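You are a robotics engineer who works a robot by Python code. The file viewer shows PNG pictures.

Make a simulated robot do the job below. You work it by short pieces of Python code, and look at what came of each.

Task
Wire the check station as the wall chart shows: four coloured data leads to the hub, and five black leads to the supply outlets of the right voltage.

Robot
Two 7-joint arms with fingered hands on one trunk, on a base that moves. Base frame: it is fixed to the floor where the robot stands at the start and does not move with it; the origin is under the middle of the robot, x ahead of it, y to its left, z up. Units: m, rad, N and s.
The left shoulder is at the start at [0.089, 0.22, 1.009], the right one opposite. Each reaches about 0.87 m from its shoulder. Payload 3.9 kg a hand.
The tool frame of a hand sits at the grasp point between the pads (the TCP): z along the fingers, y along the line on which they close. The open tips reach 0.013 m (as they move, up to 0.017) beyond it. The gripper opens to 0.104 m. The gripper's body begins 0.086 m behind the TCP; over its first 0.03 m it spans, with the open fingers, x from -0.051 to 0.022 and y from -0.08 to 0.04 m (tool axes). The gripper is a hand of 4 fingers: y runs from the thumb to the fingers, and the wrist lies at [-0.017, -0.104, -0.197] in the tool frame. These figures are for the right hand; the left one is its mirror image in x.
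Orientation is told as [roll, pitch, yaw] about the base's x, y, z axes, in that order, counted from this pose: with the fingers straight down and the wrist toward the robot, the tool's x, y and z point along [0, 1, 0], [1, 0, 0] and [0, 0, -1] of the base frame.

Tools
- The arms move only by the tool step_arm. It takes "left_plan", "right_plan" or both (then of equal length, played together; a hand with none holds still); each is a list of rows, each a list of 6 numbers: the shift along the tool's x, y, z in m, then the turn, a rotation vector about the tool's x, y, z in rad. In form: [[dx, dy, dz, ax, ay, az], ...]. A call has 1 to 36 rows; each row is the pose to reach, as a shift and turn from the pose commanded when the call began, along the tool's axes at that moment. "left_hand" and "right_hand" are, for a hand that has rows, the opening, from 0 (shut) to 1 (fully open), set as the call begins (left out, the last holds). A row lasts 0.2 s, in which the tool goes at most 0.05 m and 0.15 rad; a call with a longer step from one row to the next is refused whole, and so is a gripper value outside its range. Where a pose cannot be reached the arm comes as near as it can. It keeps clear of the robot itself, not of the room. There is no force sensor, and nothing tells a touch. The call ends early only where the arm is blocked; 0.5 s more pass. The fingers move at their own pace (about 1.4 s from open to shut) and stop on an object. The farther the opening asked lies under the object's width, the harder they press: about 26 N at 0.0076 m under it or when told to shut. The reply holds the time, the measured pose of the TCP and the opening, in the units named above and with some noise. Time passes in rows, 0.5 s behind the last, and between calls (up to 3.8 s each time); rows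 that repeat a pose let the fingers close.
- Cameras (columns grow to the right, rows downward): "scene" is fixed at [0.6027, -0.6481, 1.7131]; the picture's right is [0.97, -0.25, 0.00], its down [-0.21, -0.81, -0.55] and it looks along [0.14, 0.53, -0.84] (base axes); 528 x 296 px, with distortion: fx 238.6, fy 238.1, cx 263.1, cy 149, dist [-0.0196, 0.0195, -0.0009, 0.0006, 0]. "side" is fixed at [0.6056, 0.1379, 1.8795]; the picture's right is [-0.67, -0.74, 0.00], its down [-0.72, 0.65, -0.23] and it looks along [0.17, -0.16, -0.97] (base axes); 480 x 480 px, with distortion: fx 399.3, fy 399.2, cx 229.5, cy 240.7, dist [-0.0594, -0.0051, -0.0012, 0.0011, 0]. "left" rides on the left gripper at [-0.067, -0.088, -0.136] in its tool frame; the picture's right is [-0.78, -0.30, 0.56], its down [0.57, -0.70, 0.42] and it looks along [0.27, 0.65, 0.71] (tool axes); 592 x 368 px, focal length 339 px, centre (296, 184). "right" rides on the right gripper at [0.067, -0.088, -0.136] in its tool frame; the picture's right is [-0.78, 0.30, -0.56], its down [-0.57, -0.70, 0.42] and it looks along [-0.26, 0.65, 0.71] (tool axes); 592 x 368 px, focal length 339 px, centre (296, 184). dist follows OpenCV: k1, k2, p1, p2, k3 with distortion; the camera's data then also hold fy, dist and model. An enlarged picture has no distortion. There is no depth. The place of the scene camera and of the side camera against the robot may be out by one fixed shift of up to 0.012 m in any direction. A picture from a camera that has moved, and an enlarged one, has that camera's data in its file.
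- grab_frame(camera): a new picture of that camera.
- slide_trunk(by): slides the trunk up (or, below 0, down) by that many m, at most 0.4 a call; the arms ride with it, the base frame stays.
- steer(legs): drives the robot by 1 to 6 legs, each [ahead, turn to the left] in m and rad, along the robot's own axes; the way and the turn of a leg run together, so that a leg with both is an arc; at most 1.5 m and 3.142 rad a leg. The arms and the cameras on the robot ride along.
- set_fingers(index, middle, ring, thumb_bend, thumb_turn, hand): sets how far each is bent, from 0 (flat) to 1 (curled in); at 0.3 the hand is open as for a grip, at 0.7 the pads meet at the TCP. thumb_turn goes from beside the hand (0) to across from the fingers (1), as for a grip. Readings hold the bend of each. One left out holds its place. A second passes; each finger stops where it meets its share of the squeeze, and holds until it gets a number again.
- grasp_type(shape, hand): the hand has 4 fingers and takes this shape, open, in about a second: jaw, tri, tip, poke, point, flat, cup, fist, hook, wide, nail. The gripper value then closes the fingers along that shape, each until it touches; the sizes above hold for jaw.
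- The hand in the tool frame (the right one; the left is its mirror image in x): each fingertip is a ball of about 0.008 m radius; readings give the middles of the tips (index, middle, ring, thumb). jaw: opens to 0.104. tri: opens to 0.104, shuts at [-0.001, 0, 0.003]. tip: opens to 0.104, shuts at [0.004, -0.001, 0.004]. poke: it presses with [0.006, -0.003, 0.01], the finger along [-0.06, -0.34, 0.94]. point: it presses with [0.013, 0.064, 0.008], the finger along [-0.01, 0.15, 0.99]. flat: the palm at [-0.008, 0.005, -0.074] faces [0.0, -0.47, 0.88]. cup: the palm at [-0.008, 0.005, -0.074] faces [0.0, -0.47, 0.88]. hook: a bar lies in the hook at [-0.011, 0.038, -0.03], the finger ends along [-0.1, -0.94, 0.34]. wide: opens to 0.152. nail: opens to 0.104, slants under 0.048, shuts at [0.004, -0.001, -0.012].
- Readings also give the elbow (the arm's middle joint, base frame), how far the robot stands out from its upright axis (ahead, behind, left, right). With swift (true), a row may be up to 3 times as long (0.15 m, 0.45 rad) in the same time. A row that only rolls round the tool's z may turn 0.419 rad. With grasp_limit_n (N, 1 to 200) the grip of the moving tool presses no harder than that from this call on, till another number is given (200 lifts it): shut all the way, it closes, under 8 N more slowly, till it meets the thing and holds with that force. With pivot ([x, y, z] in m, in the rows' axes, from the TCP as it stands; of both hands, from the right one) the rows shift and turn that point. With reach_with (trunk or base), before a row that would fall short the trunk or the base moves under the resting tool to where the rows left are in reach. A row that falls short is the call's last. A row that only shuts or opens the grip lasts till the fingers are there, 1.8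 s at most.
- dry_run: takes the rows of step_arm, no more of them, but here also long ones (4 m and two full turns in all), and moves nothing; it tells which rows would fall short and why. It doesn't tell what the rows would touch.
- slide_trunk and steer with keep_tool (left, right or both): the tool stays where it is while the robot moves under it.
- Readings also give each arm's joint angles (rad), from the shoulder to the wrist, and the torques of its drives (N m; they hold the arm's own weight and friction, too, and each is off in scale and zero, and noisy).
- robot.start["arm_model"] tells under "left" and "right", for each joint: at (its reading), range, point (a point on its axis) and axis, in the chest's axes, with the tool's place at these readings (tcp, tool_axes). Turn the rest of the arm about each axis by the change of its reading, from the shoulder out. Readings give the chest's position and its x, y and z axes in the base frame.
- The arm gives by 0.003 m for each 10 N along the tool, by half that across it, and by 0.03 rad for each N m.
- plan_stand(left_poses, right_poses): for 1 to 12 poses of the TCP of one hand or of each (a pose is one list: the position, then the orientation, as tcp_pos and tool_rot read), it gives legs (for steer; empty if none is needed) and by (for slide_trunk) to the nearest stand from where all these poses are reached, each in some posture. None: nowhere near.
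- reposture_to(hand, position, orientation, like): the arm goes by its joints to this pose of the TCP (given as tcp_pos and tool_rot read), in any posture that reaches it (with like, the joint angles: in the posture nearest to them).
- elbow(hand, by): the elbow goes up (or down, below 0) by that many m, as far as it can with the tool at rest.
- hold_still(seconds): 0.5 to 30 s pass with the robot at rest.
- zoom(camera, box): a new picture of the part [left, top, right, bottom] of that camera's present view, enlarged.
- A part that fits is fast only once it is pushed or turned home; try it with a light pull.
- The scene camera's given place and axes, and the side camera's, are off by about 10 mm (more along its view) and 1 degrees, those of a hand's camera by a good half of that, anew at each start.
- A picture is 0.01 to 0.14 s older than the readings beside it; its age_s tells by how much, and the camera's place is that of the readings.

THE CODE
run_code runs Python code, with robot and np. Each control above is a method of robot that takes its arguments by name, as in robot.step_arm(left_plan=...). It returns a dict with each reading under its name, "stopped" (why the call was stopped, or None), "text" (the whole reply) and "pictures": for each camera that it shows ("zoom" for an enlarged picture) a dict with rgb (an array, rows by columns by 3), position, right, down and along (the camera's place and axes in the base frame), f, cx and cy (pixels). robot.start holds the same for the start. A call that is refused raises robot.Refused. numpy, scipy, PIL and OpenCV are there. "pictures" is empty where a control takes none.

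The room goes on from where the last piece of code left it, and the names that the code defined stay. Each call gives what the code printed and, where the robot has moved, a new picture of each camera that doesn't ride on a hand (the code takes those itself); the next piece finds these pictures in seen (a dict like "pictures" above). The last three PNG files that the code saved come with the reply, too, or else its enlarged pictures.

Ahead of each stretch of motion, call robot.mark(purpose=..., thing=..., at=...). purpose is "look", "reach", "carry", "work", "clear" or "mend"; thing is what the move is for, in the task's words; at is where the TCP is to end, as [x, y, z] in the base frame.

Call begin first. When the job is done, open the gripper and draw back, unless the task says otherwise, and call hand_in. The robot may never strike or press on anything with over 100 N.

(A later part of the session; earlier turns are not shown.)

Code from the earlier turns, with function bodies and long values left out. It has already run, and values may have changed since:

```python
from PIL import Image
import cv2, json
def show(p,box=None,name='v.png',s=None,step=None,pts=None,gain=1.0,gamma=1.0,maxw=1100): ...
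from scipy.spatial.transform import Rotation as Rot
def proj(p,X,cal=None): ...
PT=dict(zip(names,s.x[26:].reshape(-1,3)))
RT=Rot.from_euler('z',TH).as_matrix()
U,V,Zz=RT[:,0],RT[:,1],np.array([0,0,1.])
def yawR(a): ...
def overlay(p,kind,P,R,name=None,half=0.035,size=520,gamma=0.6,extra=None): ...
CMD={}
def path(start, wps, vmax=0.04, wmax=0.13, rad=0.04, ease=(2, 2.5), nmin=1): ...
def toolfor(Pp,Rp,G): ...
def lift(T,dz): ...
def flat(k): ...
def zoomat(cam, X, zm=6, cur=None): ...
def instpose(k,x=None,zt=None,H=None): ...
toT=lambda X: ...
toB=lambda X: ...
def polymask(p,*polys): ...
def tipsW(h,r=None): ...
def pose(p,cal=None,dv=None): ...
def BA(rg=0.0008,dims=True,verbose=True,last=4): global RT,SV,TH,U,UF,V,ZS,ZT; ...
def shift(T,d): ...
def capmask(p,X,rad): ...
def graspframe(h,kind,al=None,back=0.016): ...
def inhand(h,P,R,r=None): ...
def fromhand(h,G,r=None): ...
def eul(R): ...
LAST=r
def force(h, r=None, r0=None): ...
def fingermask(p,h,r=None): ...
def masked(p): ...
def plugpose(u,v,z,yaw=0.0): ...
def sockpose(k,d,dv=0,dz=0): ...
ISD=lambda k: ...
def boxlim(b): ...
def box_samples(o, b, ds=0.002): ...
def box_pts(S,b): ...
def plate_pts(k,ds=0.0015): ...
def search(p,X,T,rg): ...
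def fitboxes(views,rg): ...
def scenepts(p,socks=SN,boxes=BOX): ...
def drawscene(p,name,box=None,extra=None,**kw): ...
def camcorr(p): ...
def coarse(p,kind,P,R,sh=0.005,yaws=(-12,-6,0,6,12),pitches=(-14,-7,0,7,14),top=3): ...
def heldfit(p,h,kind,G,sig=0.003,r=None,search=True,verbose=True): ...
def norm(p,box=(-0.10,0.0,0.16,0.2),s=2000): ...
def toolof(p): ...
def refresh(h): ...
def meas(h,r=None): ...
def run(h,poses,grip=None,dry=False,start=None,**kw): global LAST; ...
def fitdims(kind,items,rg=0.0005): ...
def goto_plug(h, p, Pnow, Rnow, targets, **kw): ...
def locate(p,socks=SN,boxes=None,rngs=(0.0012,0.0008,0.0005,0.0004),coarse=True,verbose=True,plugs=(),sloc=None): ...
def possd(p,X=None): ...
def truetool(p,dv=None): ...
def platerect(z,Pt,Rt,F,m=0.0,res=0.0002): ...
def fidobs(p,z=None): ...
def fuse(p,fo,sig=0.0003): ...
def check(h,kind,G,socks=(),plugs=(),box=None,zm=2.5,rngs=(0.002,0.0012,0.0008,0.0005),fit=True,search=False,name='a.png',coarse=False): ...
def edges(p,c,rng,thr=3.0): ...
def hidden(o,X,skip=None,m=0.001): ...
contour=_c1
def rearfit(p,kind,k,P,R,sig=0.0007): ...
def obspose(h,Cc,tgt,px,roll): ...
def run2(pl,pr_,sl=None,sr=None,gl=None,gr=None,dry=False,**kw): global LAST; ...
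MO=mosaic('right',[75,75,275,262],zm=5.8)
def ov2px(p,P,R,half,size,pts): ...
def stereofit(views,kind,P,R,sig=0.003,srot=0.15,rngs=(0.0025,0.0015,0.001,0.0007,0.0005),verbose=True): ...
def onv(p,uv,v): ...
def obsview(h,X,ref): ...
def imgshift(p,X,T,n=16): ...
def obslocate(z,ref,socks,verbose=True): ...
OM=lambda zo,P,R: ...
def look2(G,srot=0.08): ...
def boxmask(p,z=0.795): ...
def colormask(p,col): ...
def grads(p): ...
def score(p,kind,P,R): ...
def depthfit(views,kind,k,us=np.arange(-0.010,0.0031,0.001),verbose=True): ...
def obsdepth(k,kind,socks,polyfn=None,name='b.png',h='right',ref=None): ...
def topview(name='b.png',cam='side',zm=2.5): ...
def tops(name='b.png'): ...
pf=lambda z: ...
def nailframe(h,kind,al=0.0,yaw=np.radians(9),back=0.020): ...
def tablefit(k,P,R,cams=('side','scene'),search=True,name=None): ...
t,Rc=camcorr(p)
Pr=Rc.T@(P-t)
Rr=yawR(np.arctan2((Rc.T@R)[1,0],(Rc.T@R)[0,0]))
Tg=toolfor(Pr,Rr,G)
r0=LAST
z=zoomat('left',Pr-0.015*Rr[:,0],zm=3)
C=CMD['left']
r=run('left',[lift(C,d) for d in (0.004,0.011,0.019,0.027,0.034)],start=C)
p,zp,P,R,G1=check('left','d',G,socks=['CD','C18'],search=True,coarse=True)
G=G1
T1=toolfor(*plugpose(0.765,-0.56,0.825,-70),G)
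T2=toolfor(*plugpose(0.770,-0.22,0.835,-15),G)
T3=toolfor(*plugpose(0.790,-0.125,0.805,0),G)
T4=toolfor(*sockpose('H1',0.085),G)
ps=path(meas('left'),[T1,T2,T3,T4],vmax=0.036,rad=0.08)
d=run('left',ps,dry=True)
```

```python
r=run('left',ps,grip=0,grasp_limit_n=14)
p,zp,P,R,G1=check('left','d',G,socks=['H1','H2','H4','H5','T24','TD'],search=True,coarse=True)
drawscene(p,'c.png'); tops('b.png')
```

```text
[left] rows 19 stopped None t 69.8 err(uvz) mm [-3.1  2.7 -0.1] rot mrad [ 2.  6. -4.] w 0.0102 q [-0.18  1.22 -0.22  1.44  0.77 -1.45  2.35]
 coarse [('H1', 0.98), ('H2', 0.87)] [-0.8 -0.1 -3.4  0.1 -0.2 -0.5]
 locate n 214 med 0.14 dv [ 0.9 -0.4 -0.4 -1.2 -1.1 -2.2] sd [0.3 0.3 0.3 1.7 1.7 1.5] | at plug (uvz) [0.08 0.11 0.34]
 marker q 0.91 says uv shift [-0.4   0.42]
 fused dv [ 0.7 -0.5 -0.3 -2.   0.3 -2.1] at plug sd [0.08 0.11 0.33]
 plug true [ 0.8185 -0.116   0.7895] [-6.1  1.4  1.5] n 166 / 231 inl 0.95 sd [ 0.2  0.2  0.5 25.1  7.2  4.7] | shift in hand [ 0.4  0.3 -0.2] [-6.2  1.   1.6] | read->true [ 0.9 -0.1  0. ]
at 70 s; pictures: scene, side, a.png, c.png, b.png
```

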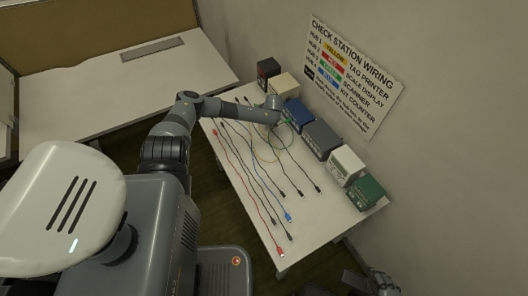

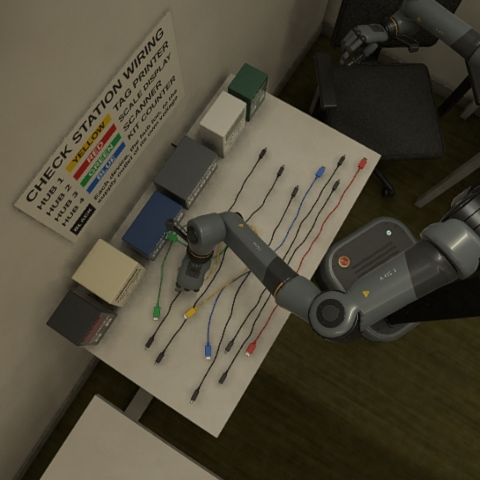

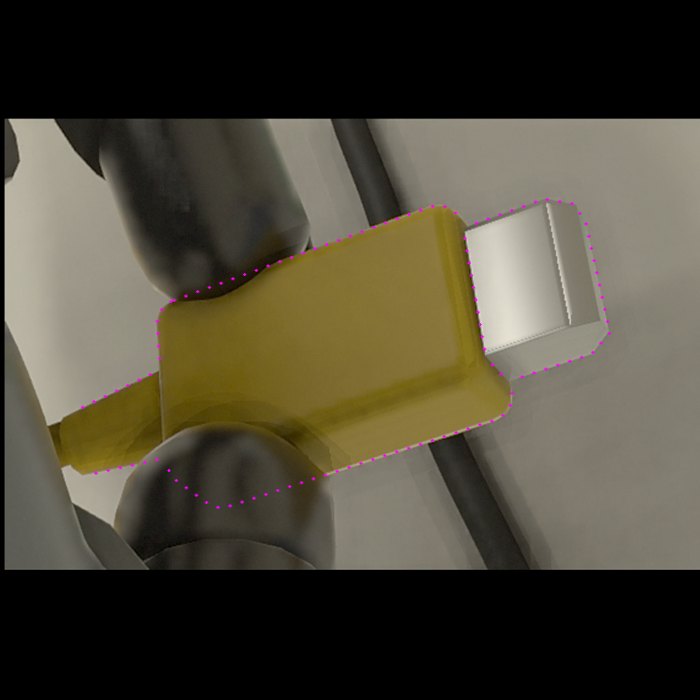

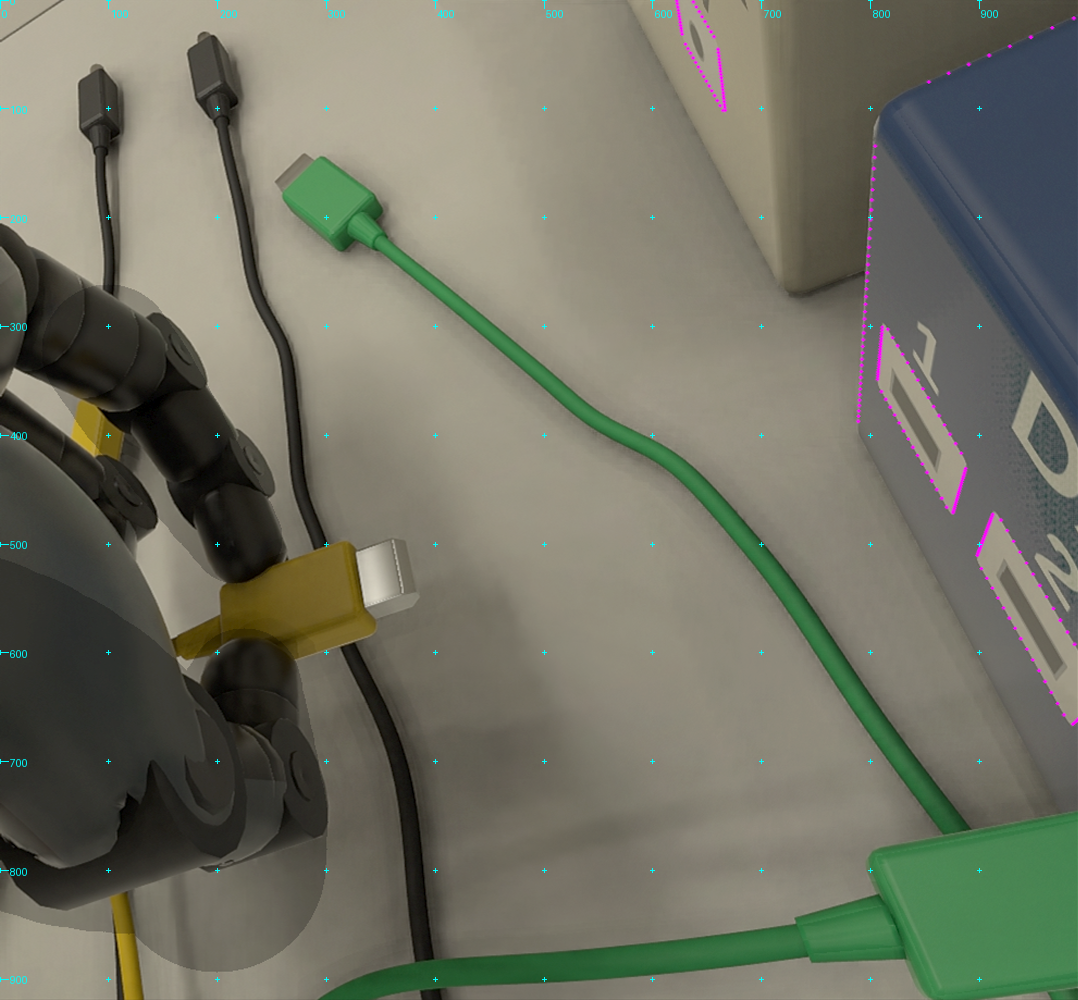

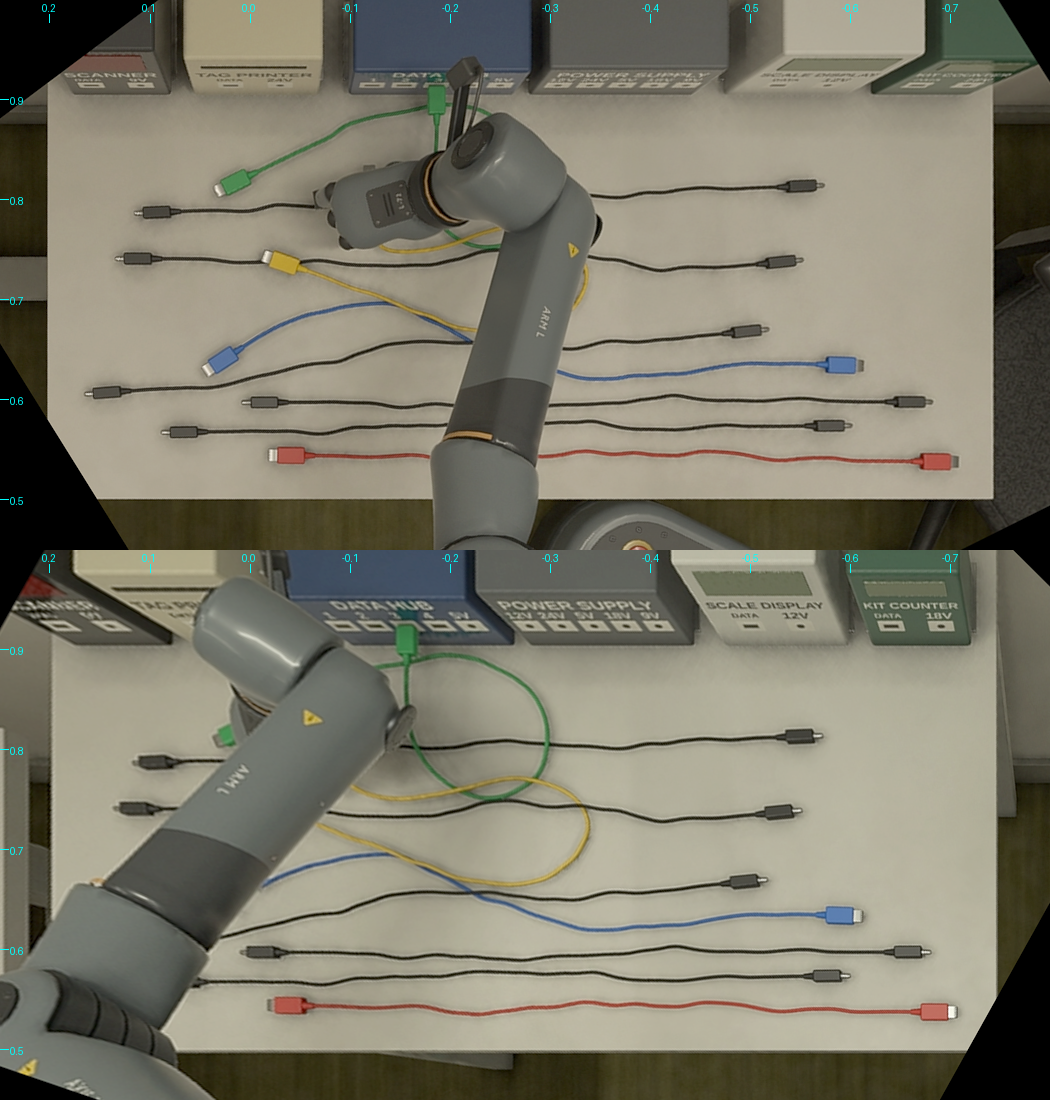

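```python
G=G1
zo=zoomat('right',P+0.03*U-0.005*Zz); obslocate(zo,MO,['H5','P12','P24','P5'])
overlay(zo,'d',P,R,'a.png',half=0.035,size=1000)
show(zo,name='b.png',gamma=0.6)
```

```text
observer shift px [-3  7] q 4.00/0.72 n 64 med 0.28
at 70 s; pictures: a.png, b.png
```

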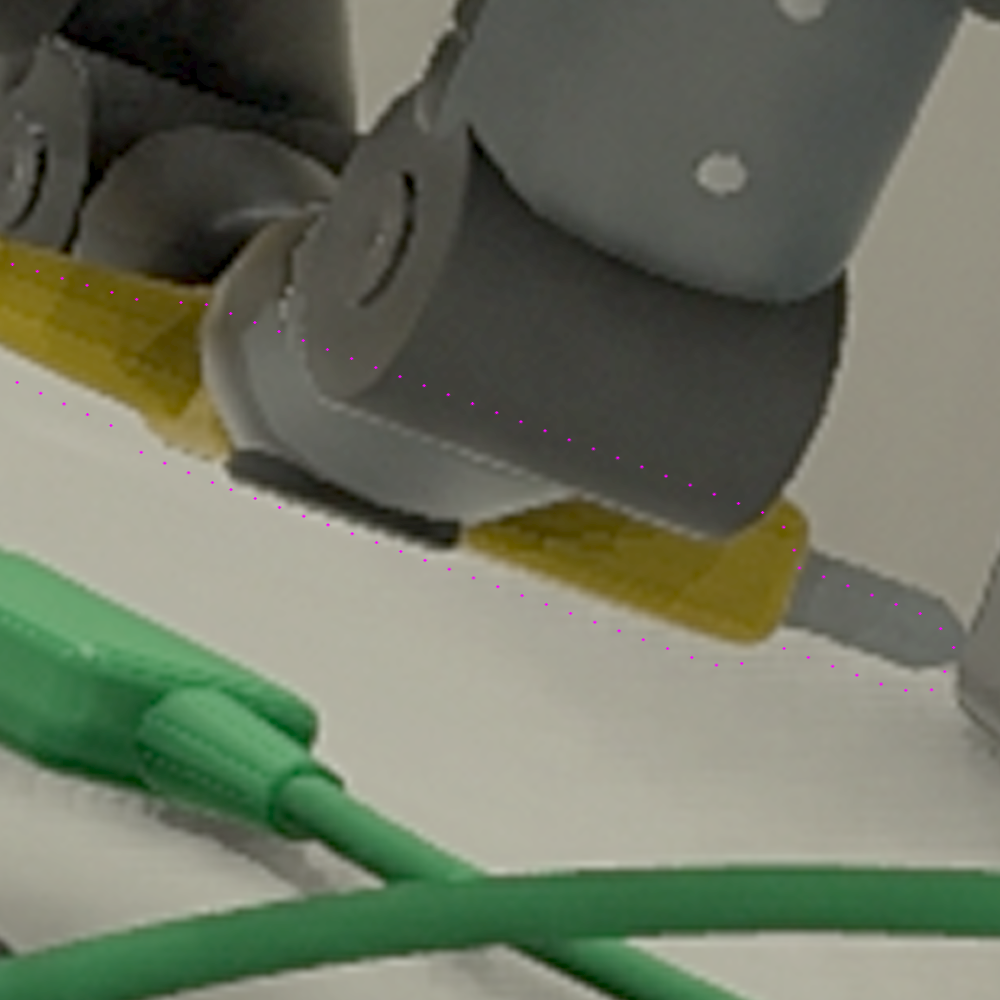

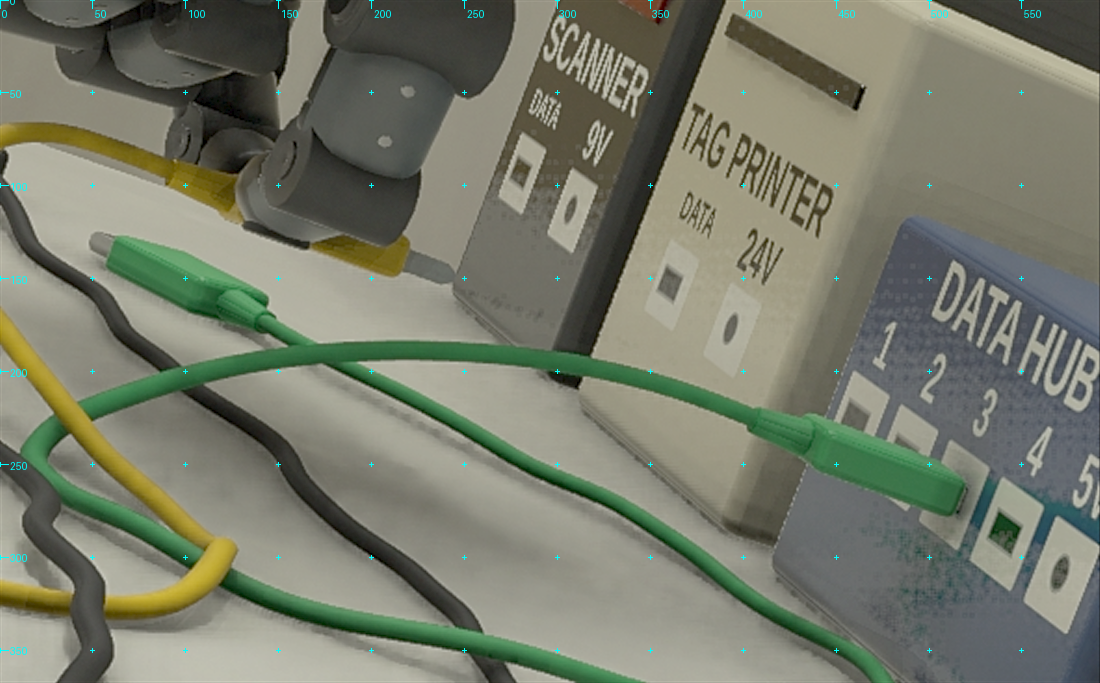

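```python
def obsfull(h,X,socks,ref,zm=6,verbose=True):
    z=zoomat(h,X,zm=zm); obslocate(z,ref,socks,verbose=verbose); return z
zo=obsfull('right',P+0.03*U-0.005*Zz,['H4','H5','TD','T24','SD','S9'],MO)
print(np.round(zo['dv']*1e3,1),np.round(MO['dv']*1e3,1))
drawscene(zo,'b.png')
polymask(zo,ov2px(zo,P,R,0.035,1000,[(190,470),(190,200),(500,0),(950,0),(800,490),(740,555),(575,520),(470,570)]))
Ps,Rs=stereofit([zp,zo],'d',P,R,srot=0.1,rngs=(0.003,0.0018,0.0012,0.001,0.0007,0.0005))
Image.fromarray(np.hstack([overlay(masked(zp),'d',Ps,Rs,half=0.028,size=550),overlay(zo,'d',Ps,Rs,half=0.035,size=550)])).save('a.png')
Pg,Rg=depthfit([zo],'d','H3'); overlay(zo,'d',Pg,Rg,'c.png',half=0.035,size=700)
```

```text
observer shift px [-3  7] q 3.10/0.60 n 419 med 0.20
[-0.5  1.   2.5  1.7 -0.8  0.3] [-0.3  1.2  2.5 -1.8 -2.6  0.7]
 stereo [ 0.8189 -0.1166  0.7908] [-7.8  1.4  1.6] tip [ 0.8279 -0.1163  0.7906] n 239 inl 0.90 sd [ 0.1  0.   0.1 10.9  3.2  3.1]
 depth fit: shoulder [-0.8  0.   0.4] [-0.9  1.8  0.4] 103 0.98 [ 0.3  0.5  0.1  9.3  4.9 27.9] score 3.25
at 70 s; pictures: b.png, a.png, c.png
```

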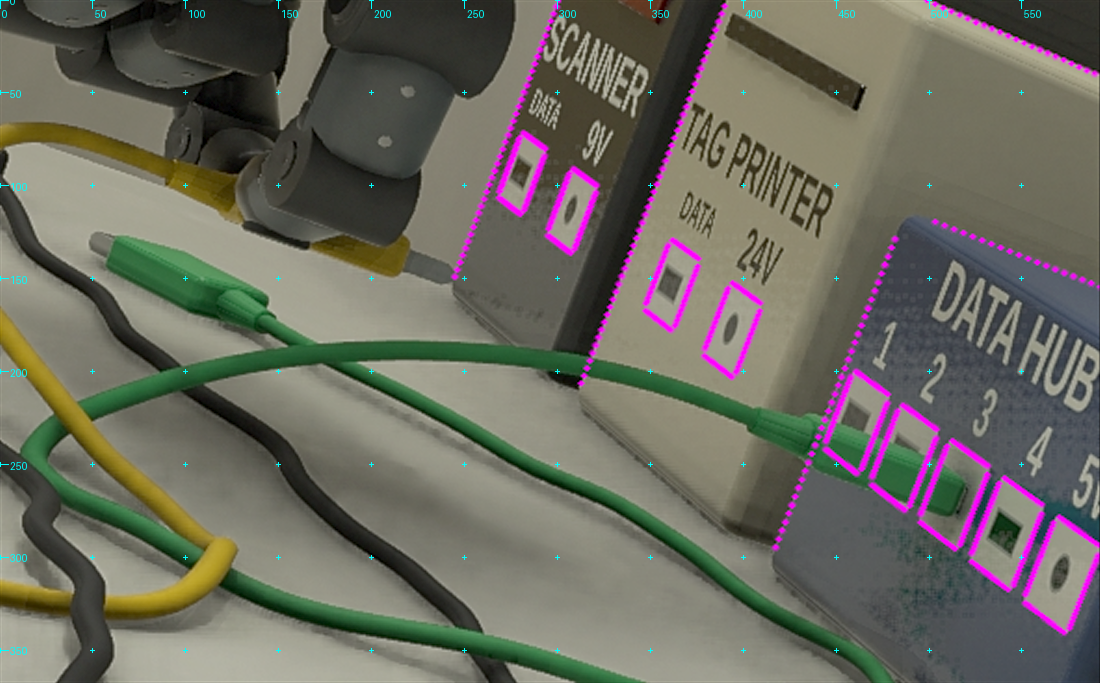

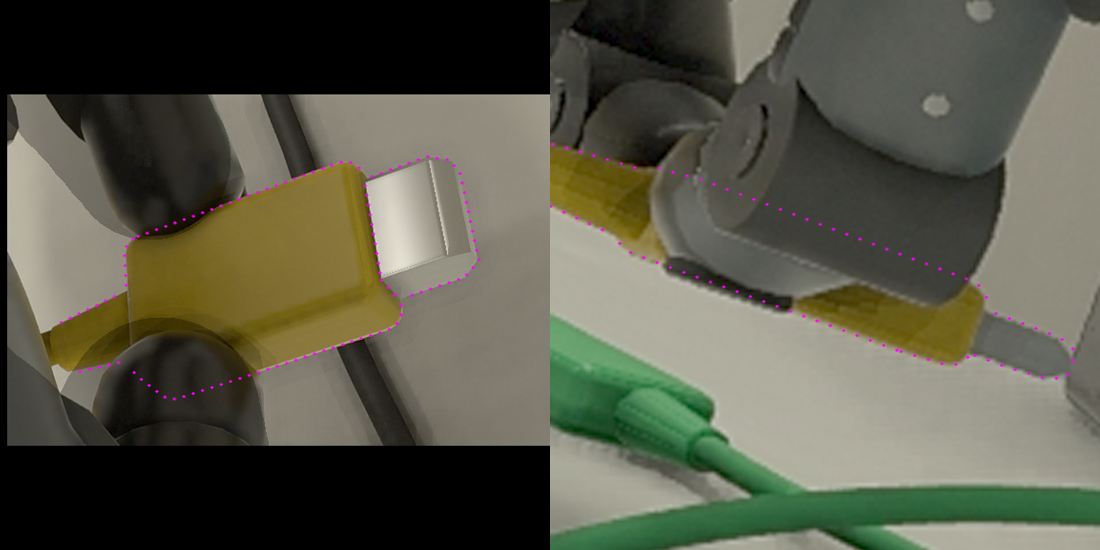

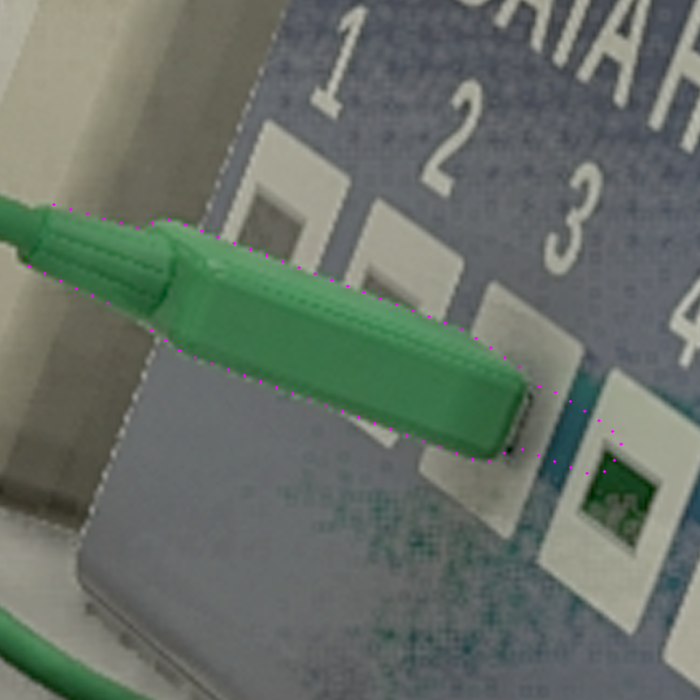

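```python
def spose(k,d,dv=0,dz=0,roll=0,pitch=0,yaw=0):
    # shoulder pose whose TIP lies on the socket axis (offset dv,dz), shoulder d from the face
    R=RT@Rot.from_euler('xyz',[roll,pitch,yaw],degrees=True).as_matrix()
    tip=PT[k]+toB([0.009-d,dv,dz]); return tip-0.009*R[:,0],R
def setG(h,p,P,R):
    t,Rc=camcorr(p); return inhand(h,Rc.T@(P-t),Rc.T@R)
G=setG('left',p,Ps,Rs); print(G[0])
tg=goto_plug('left',p,Ps,Rs,[spose('H1',0.045,roll=-1.5,pitch=1),spose('H1',0.013,roll=-1.5,pitch=1)])
robot.mark(purpose='carry',thing='yellow data lead',at=[float(x) for x in tg[-1][0]])
r=run('left',path(meas('left'),tg,vmax=0.018,ease=(1.5,3)))
p,zp,P,R,_=check('left','d',G,socks=[],plugs=['K1L'],fit=False,name=None)
zo=obsfull('right',PT['H1']-0.02*U,['H4','H5','TD','T24','SD','S9'],MO)
fingermask(zo,'left'); boxmask(zp)
Image.fromarray(np.hstack([overlay(masked(zp),'d',P,R,half=0.028,size=550),overlay(masked(zo),'d',P,R,half=0.035,size=550)])).save('a.png')
drawscene(p,'b.png')
```

```text
[-0.0234 -0.0085 -0.0053]
[left] rows 7 stopped None t 71.5 err(uvz) mm [ 2.4 -0.6 -1. ] rot mrad [-0. -6.  6.] w 0.0112 q [ 0.21  1.09 -0.45  1.06  0.62 -1.44  2.25]
 locate n 175 med 0.26 dv [-0.6 -1.2 -1.2 -1.1  1.2 -1.1] sd [0.1 0.3 0.3 1.4 0.9 1.6] | at plug (uvz) [0.1  0.27 0.21]
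 marker q 0.95 says uv shift [-0.25  0.64]
 fused dv [-0.5 -1.3 -0.9 -1.3  1.1 -0.9] at plug sd [0.09 0.21 0.18]
 plug (held as before) [ 0.8941 -0.119   0.7905] [-1.5  0.6  0.2]
 observer shift px [-3  8] q 1.60/0.44 n 213 med 0.28
at 72 s; pictures: scene, side, a.png, b.png
```

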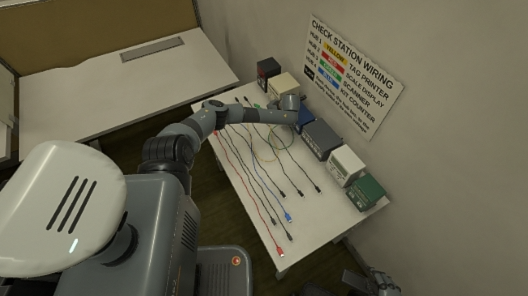

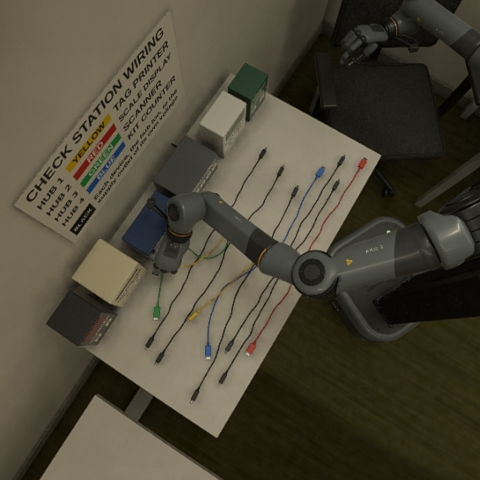

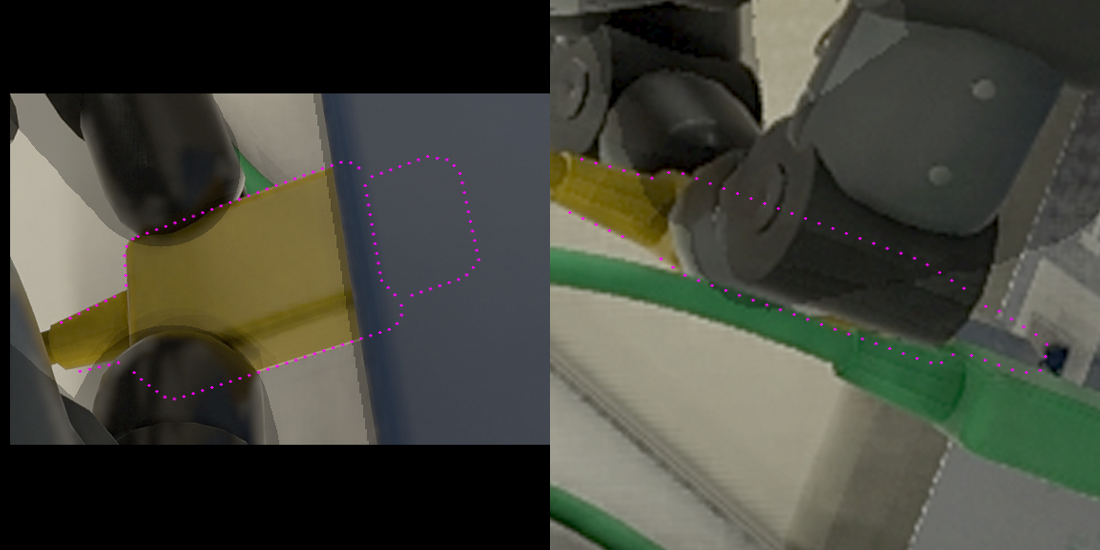

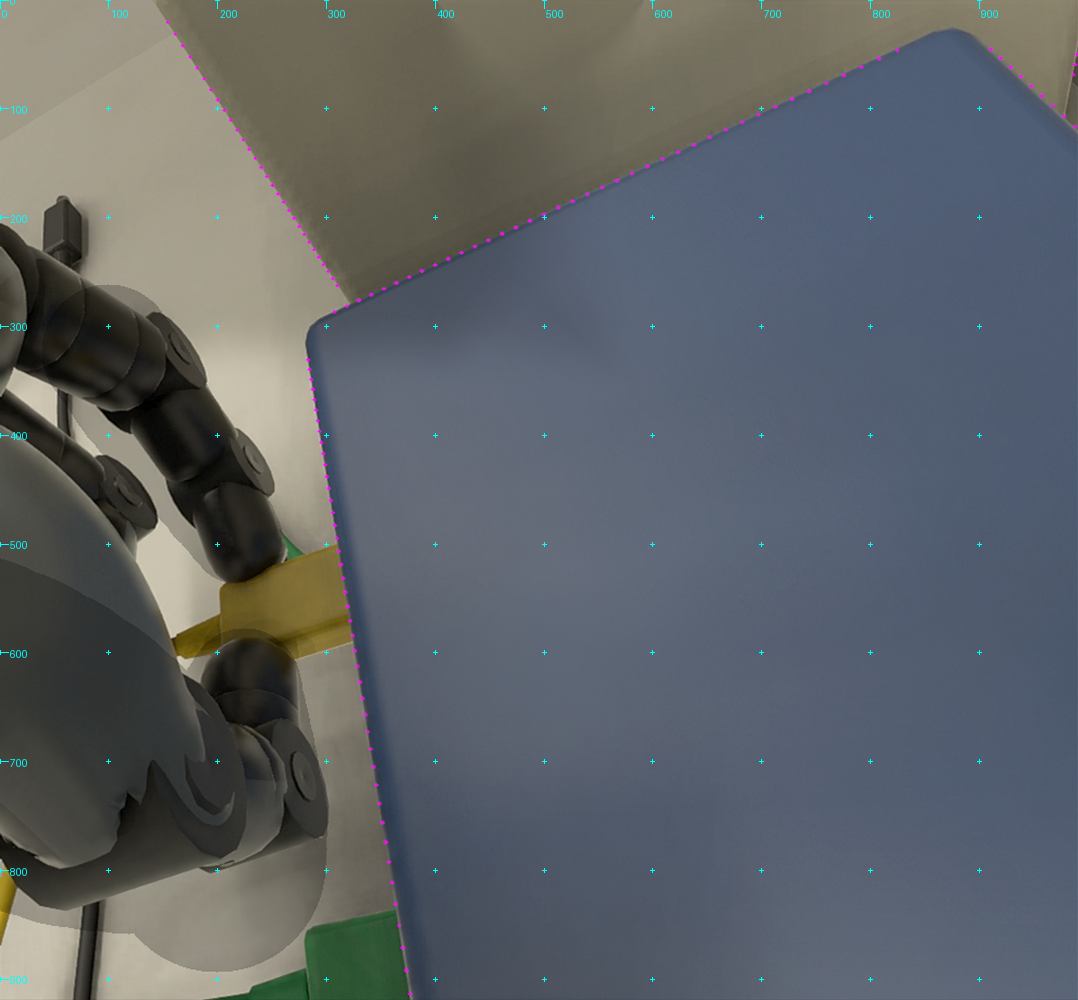

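```python
zo=obsfull('right',PT['H1']-0.005*U-0.005*Zz,['H4','H5','P12','P24'],MO)
print(np.round(zo['dv']*1e3,1))
drawscene(zo,'b.png')
overlay(zo,'d',P,R,'a.png',half=0.035,size=1000,gamma=0.5)
```

```text
observer shift px [-3  8] q 3.97/0.66 n 288 med 0.24
[-0.4  1.1  2.5  2.1 -1.   0.3]
at 72 s; pictures: b.png, a.png
```

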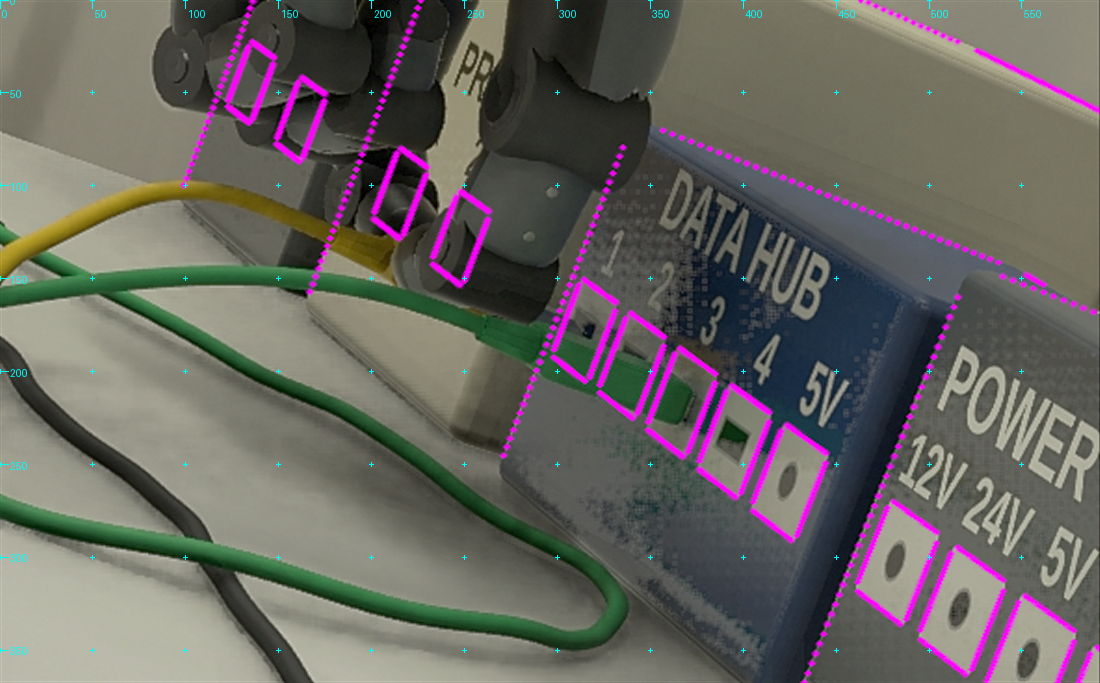

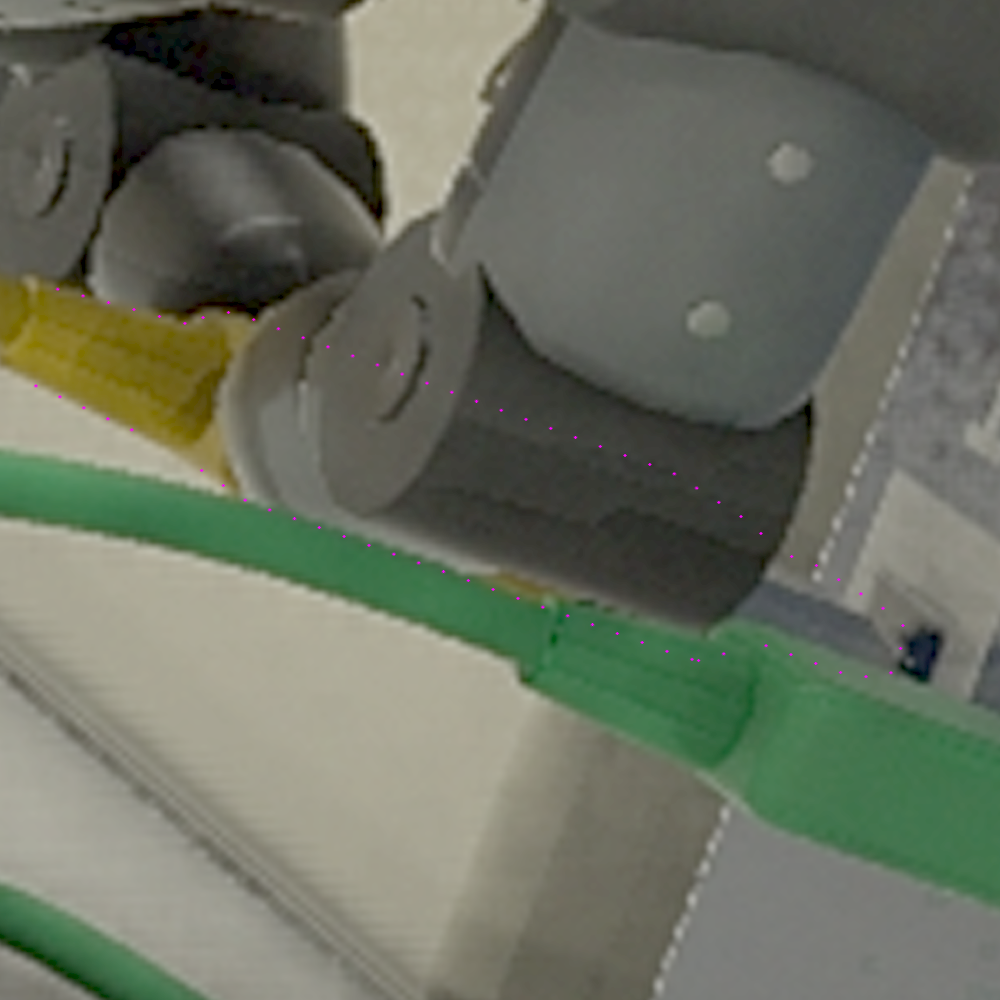

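```python
polymask(zo,ov2px(zo,P,R,0.035,1000,[(240,330),(330,250),(500,0),(950,100),(775,560),(740,600),(800,630),(900,665),(1000,700),(1000,1000),(0,1000),(0,440),(225,490),(215,400)]))
Pi,Ri=P-0.0009*Zz,R@Rot.from_euler('y',2.7,degrees=True).as_matrix()
Ps,Rs=stereofit([zp,zo],'d',Pi,Ri,srot=0.04,sig=0.001,rngs=(0.0012,0.001,0.0007,0.0005))
Image.fromarray(np.hstack([overlay(masked(zp),'d',Ps,Rs,half=0.028,size=550),overlay(zo,'d',Ps,Rs,half=0.035,size=550,gamma=0.5)])).save('a.png')
print(np.round(toT(Ps+0.009*Rs[:,0]-PT['H1'])*1e3,1))
```

```text
stereo [ 0.894  -0.1183  0.7894] [-2.8  2.7  1. ] tip [ 0.903  -0.1181  0.7889] n 101 inl 0.94 sd [ 0.1  0.1  0.2 18.7  6.2  5.6]
[-2.2  0.7 -1. ]
at 72 s; pictures: a.png
```

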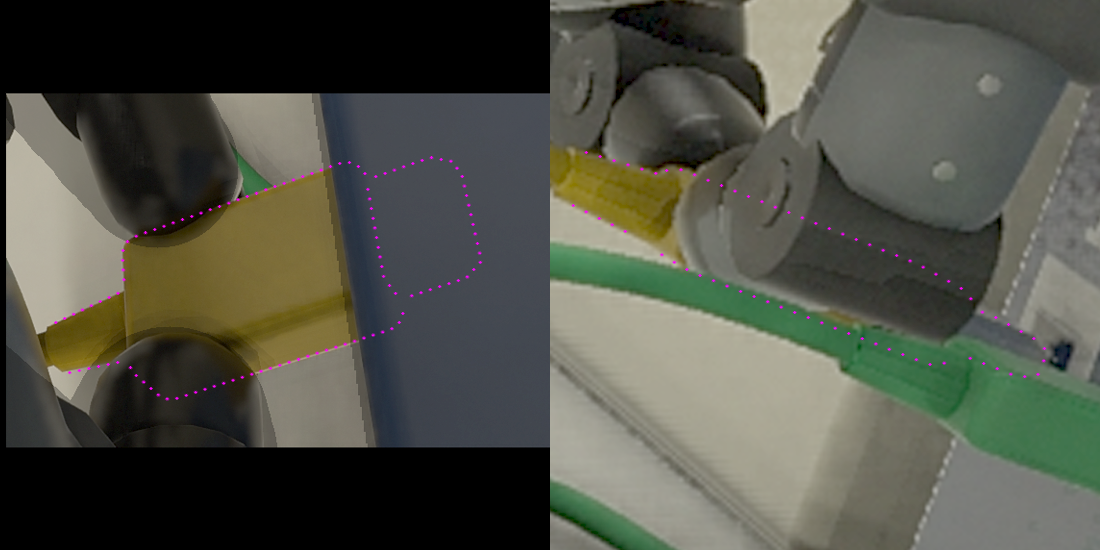

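```python
def rel(T,d,rot=(0,0,0),piv=None):
    Rr=RT@Rot.from_euler('xyz',rot,degrees=True).as_matrix()@RT.T; piv=T[0] if piv is None else piv
    return piv+Rr@(T[0]-piv)+toB(np.array(d)*1e-3),Rr@T[1]
G=setG('left',p,Ps,Rs); C0=CMD['left']; r0=LAST; piv=C0[0]+C0[1]@(G[0]+0.009*G[1][:,0]); M0=meas('left')
robot.mark(purpose='work',thing='yellow data lead into hub port 1',at=[float(x) for x in rel(C0,[11.2,-0.7,1.1])[0]])
r=run('left',[rel(C0,[0.8,-0.7,1.2],(0,-1,0),piv),rel(C0,[3,-0.8,1.2],(0,-1.5,0),piv),rel(C0,[5.5,-0.9,1.2],(0,-1.5,0),piv)],start=C0)
def state(h,k,G,r0):
    P,R=fromhand(h,G); t,Rc=CC; P=t+Rc@P; R=Rc@R
    print(' F',force(h,LAST,r0),'tip by hand',np.round(toT(P+0.009*R[:,0]-PT[k])*1e3,1),eul(R)); return P,R
CC=camcorr(p); P,R=state('left','H1',G,r0)
zo=obsfull('right',PT['H1']-0.005*U-0.005*Zz,['H4','H5','P12','P24'],MO)
zp=zoomat('left',P-0.01*R[:,0],zm=5); zp['dv']=p['dv']
Image.fromarray(np.hstack([overlay(zp,'d',P,R,half=0.028,size=550),overlay(zo,'d',P,R,half=0.035,size=550,gamma=0.5)])).save('a.png')
```

```text
[left] rows 3 stopped None t 72.4 err(uvz) mm [0.8 0.2 0.5] rot mrad [-1.  3.  7.] w 0.0112 q [ 0.22  1.09 -0.45  1.05  0.61 -1.42  2.26]
 F [ 2.7 -0.4 -0.3] tip by hand [1.8 0.6 1.5] [-2.8  1.7  1.1]
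 observer shift px [-3  7] q 3.97/0.67 n 288 med 0.25
at 72 s; pictures: scene, side, a.png
```

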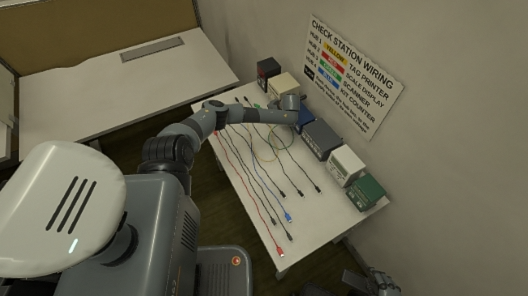

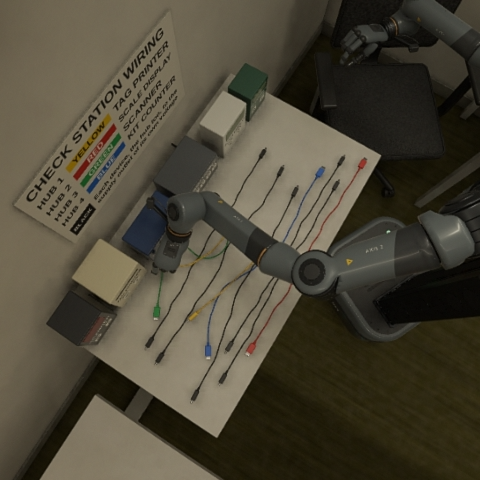

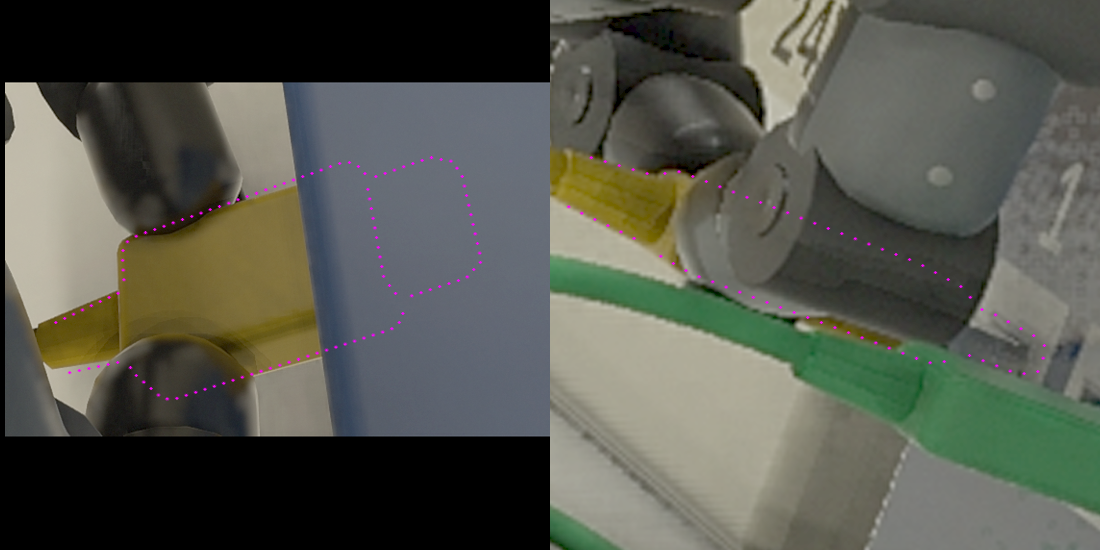

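```python
fingermask(zp,'left'); boxmask(zp)
polymask(zo,ov2px(zo,P,R,0.035,1000,[(240,330),(330,250),(500,0),(950,100),(775,560),(720,630),(800,660),(1000,730),(1000,1000),(0,1000),(0,450),(235,500),(215,400)]))
Pi,Ri=P-0.0009*Zz-0.0007*U,R@Rot.from_euler('y',1.5,degrees=True).as_matrix()
Ps,Rs=stereofit([zp,zo],'d',Pi,Ri,srot=0.04,sig=0.001,rngs=(0.0012,0.001,0.0007,0.0005))
print(np.round(toT(Ps+0.009*Rs[:,0]-PT['H1'])*1e3,1))
overlay(zo,'d',Ps+0.012*U,Rs,half=0.02,size=900,gamma=0.5)
def crop(z,X,half=0.02,size=800,gamma=0.5,pts=None):
    o=pose(z)[0]; sc=z['f']/((X-o)@pose(z)[1][:,2]); m=proj(z,X); h=half*sc; s=size/(2*h)
    im=cv2.warpAffine(z['rgb'],np.array([[s,0,-(m[0]-h)*s],[0,s,-(m[1]-h)*s]]),(size,size),flags=cv2.INTER_CUBIC); im=((im/255.)**gamma*255).astype(np.uint8)
    if pts is not None:
        for q in pts:
            Y=(q-m+h)*s; cv2.circle(im,(int(Y[0]*16),int(Y[1]*16)),18,(255,0,255),-1,cv2.LINE_AA,4)
    return im
def slotpts(k):
    if ISD(k): a=np.array([[0,y,z] for y in np.linspace(-.00665,.00665,9) for z in(-.0028,.0028)]+[[0,y,z] for y in(-.00665,.00665) for z in np.linspace(-.0028,.0028,7)])
    else: a=np.array([[0,.00335*np.cos(x),.00335*np.sin(x)] for x in np.linspace(0,2*np.pi,20)])
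    return PT[k]+toB(a)
Image.fromarray(np.hstack([crop(zo,PT['H1'],0.015,550),crop(zo,PT['H1'],0.015,550,pts=np.vstack([contour(zo,'d',Ps,Rs)[0][:,4:6],proj(zo,slotpts('H1'))]))])).save('a.png')
```

```text
stereo [ 0.897  -0.1184  0.7902] [-2.7  4.3  0.1] tip [ 0.9059 -0.1184  0.7896] n 96 inl 0.96 sd [ 0.1  0.1  0.2 18.5  5.9  5.5]
[ 0.7  0.4 -0.4]
at 72 s; pictures: a.png
```

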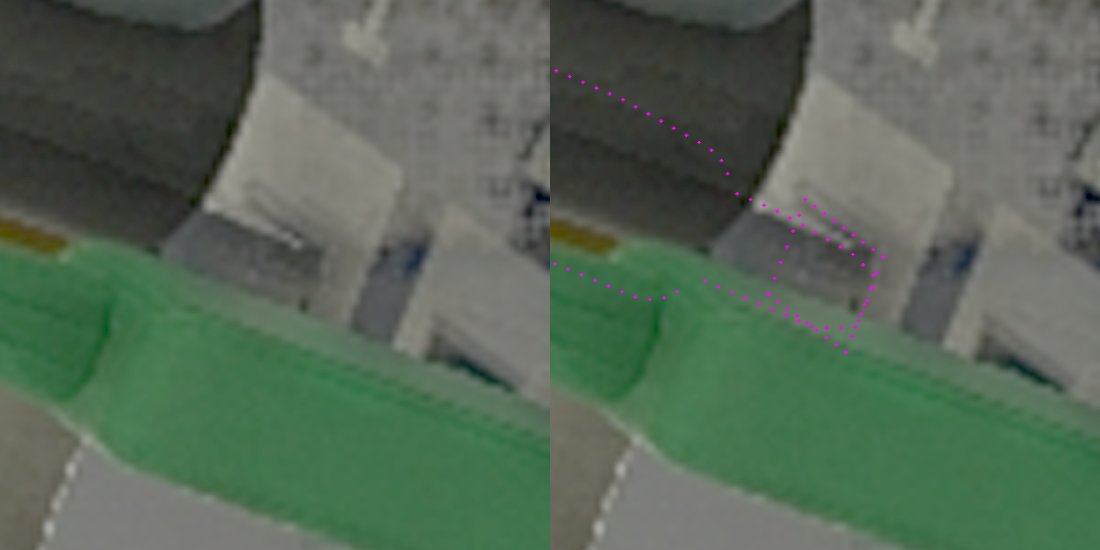

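```python
C0=CMD['left']
r=run('left',[rel(C0,d) for d in ([1.5,-0.3,-1.2],[4,-0.8,-1.8],[7,-1.4,-1.9],[10,-2,-1.9],[13,-2.5,-1.9],[15.5,-3,-1.9])],start=C0,grip=0,grasp_limit_n=18)
P,R=state('left','H1',G,r0)
def ownview(h,k,kind,G,plugs=(),socks=()):
    p,zp,P,R,_=check(h,kind,G,socks=list(socks),plugs=list(plugs),fit=False,name=None); boxmask(zp); return p,zp,P,R
p,zp,P,R=ownview('left','H1','d',G,plugs=['K1L'])
zo=obsfull('right',PT['H1']-0.005*U-0.005*Zz,['H4','H5','P12','P24'],MO)
Pn,Rn=depthfit([zp],'d','H1')
Image.fromarray(np.hstack([overlay(zp,'d',Pn,Rn,half=0.028,size=550),overlay(zo,'d',Pn,Rn,half=0.035,size=550,gamma=0.5)])).save('a.png')
```

```text
[left] rows 6 stopped None t 73.7 err(uvz) mm [-4.6  2.3  1. ] rot mrad [ 1. -4.  8.] w 0.0108 q [ 0.29  1.05 -0.48  0.96  0.6  -1.4   2.23]
 F [13.2 -3.7 -0.2] tip by hand [11.8 -0.2  0.2] [-2.8  1.3  1.2]
 locate n 135 med 0.24 dv [ 0.7 -1.1 -0.6 -0.5  1.1 -0.4] sd [0.2 0.3 0.2 1.6 1.3 1.7] | at plug (uvz) [0.1  0.18 0.18]
 marker q 0.96 says uv shift [-0.37  0.62]
 fused dv [ 0.5 -1.2 -0.4 -0.6  2.1 -0.3] at plug sd [0.1  0.16 0.17]
 plug (held as before) [ 0.9089 -0.1191  0.7895] [-2.8  1.3  1.1]
 observer shift px [-6  6] q 3.97/0.66 n 288 med 0.29
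 depth fit: shoulder [-4.  -0.  -0.1] [-0.2 -1.   0.1] 29 1.0 [ 0.8  0.3  0.4 33.  39.1 24.1] score 0.61
at 74 s; pictures: scene, side, a.png
```

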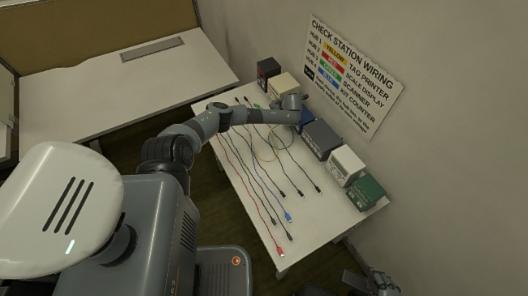

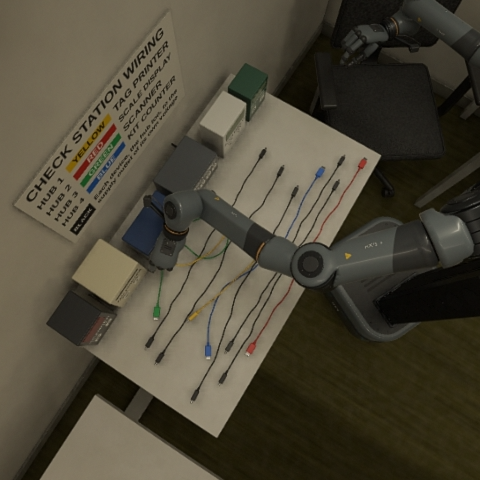

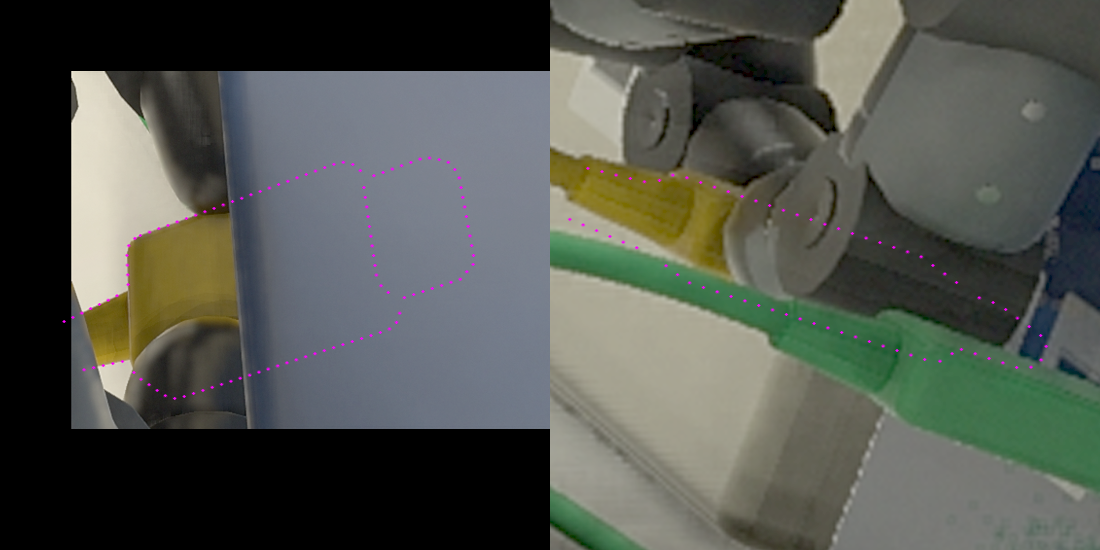

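```python
polymask(zo,ov2px(zo,Pn,Rn,0.035,1000,[(375,325),(450,250),(600,0),(1000,100),(1000,1000),(0,1000),(0,410),(330,520),(310,420)]))
Ps,Rs=depthfit([zp,zo],'d','H1')
Ps,Rs=stereofit([zp,zo],'d',Ps,Rs,srot=0.05,sig=0.001,rngs=(0.0012,0.001,0.0007,0.0005))
Image.fromarray(np.hstack([overlay(zp,'d',Ps,Rs,half=0.028,size=550),overlay(zo,'d',Ps,Rs,half=0.035,size=550,gamma=0.5)])).save('a.png')
show(zo,name='b.png',gamma=0.55,box=[130,20,450,230])
print(toT(tipsW('left')),LAST['left_width']); print(LAST['text'])
```

```text
depth fit: shoulder [-3.3 -0.2  0.1] [-0.5  1.1  1.3] 50 1.0 [ 0.1  0.3  0.3 26.2 10.4  9.9] score 1.73
 stereo [ 0.9019 -0.1189  0.7899] [-0.8  1.4  1.5] tip [ 0.9109 -0.1187  0.7897] n 64 inl 0.98 sd [ 0.2  0.5  0.6 27.9 18.5 17.4]
[[ 0.8881 -0.1048  0.7953]
 [ 0.8653 -0.1242  0.8365]
 [ 0.8481 -0.1305  0.8408]
 [ 0.8837 -0.1334  0.7955]] 0.0108
clock: 73.7
left_tcp_pos: [0.8833, 0.1215, 0.7807]
left_tool_rot: [-0.137, -0.002, 2.073]
left_width: 0.0108
left_shape: nail
left_bend: [0.74, 1.0, 1.0, 0.5, 1.0]
left_fingertips: [[-0.0087, 0.0111, -0.0124], [0.012, -0.0024, -0.0569], [0.0295, -0.0045, -0.0637], [0.002, -0.0157, -0.0142]]
left_joint angles: [0.286, 1.054, -0.483, 0.962, 0.597, -1.4, 2.231]
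left_joint torques: [17.16, 15.64, 7.73, 5.03, -2.08, 2.67, 0.28]
left_elbow: [0.5791, -0.0957, 1.0781]
right_tcp_pos: [0.9526, -0.6721, 0.8501]
right_tool_rot: [0.316, -0.761, 0.99]
right_width: 0.0253
right_shape: tip
right_bend: [0.6, 0.93, 0.95, 0.6, 1.0]
right_fingertips: [[0.0093, 0.0194, 0.0042], [-0.0108, -0.0045, -0.0455], [-0.03, -0.0066, -0.0538], [0.0006, -0.0224, 0.0026]]
right_joint angles: [0.764, 0.281, -0.183, 0.716, 1.88, -1.316, -1.443]
right_joint torques: [25.73, 6.17, 4.86, 6.04, 1.21, 0.08, -0.05]
right_elbow: [0.5862, -0.8366, 1.0385]
left joints allow a turn about the tool's z of: [2.443, -0.349]
trunk travel left (down, up): [-0.672, 0.268]
robot x, y, heading: [0.3368, -0.5192, -0.189]
stands out: [0.694, 0.235, 0.782, 0.332]
chest position: [0.3329, -0.5183, 1.2182]
chest axes: [[0.9827, -0.185, 0.0018], [0.185, 0.9827, 0.0006], [-0.0019, -0.0002, 1.0]]
at 74 s; pictures: a.png, b.png
```

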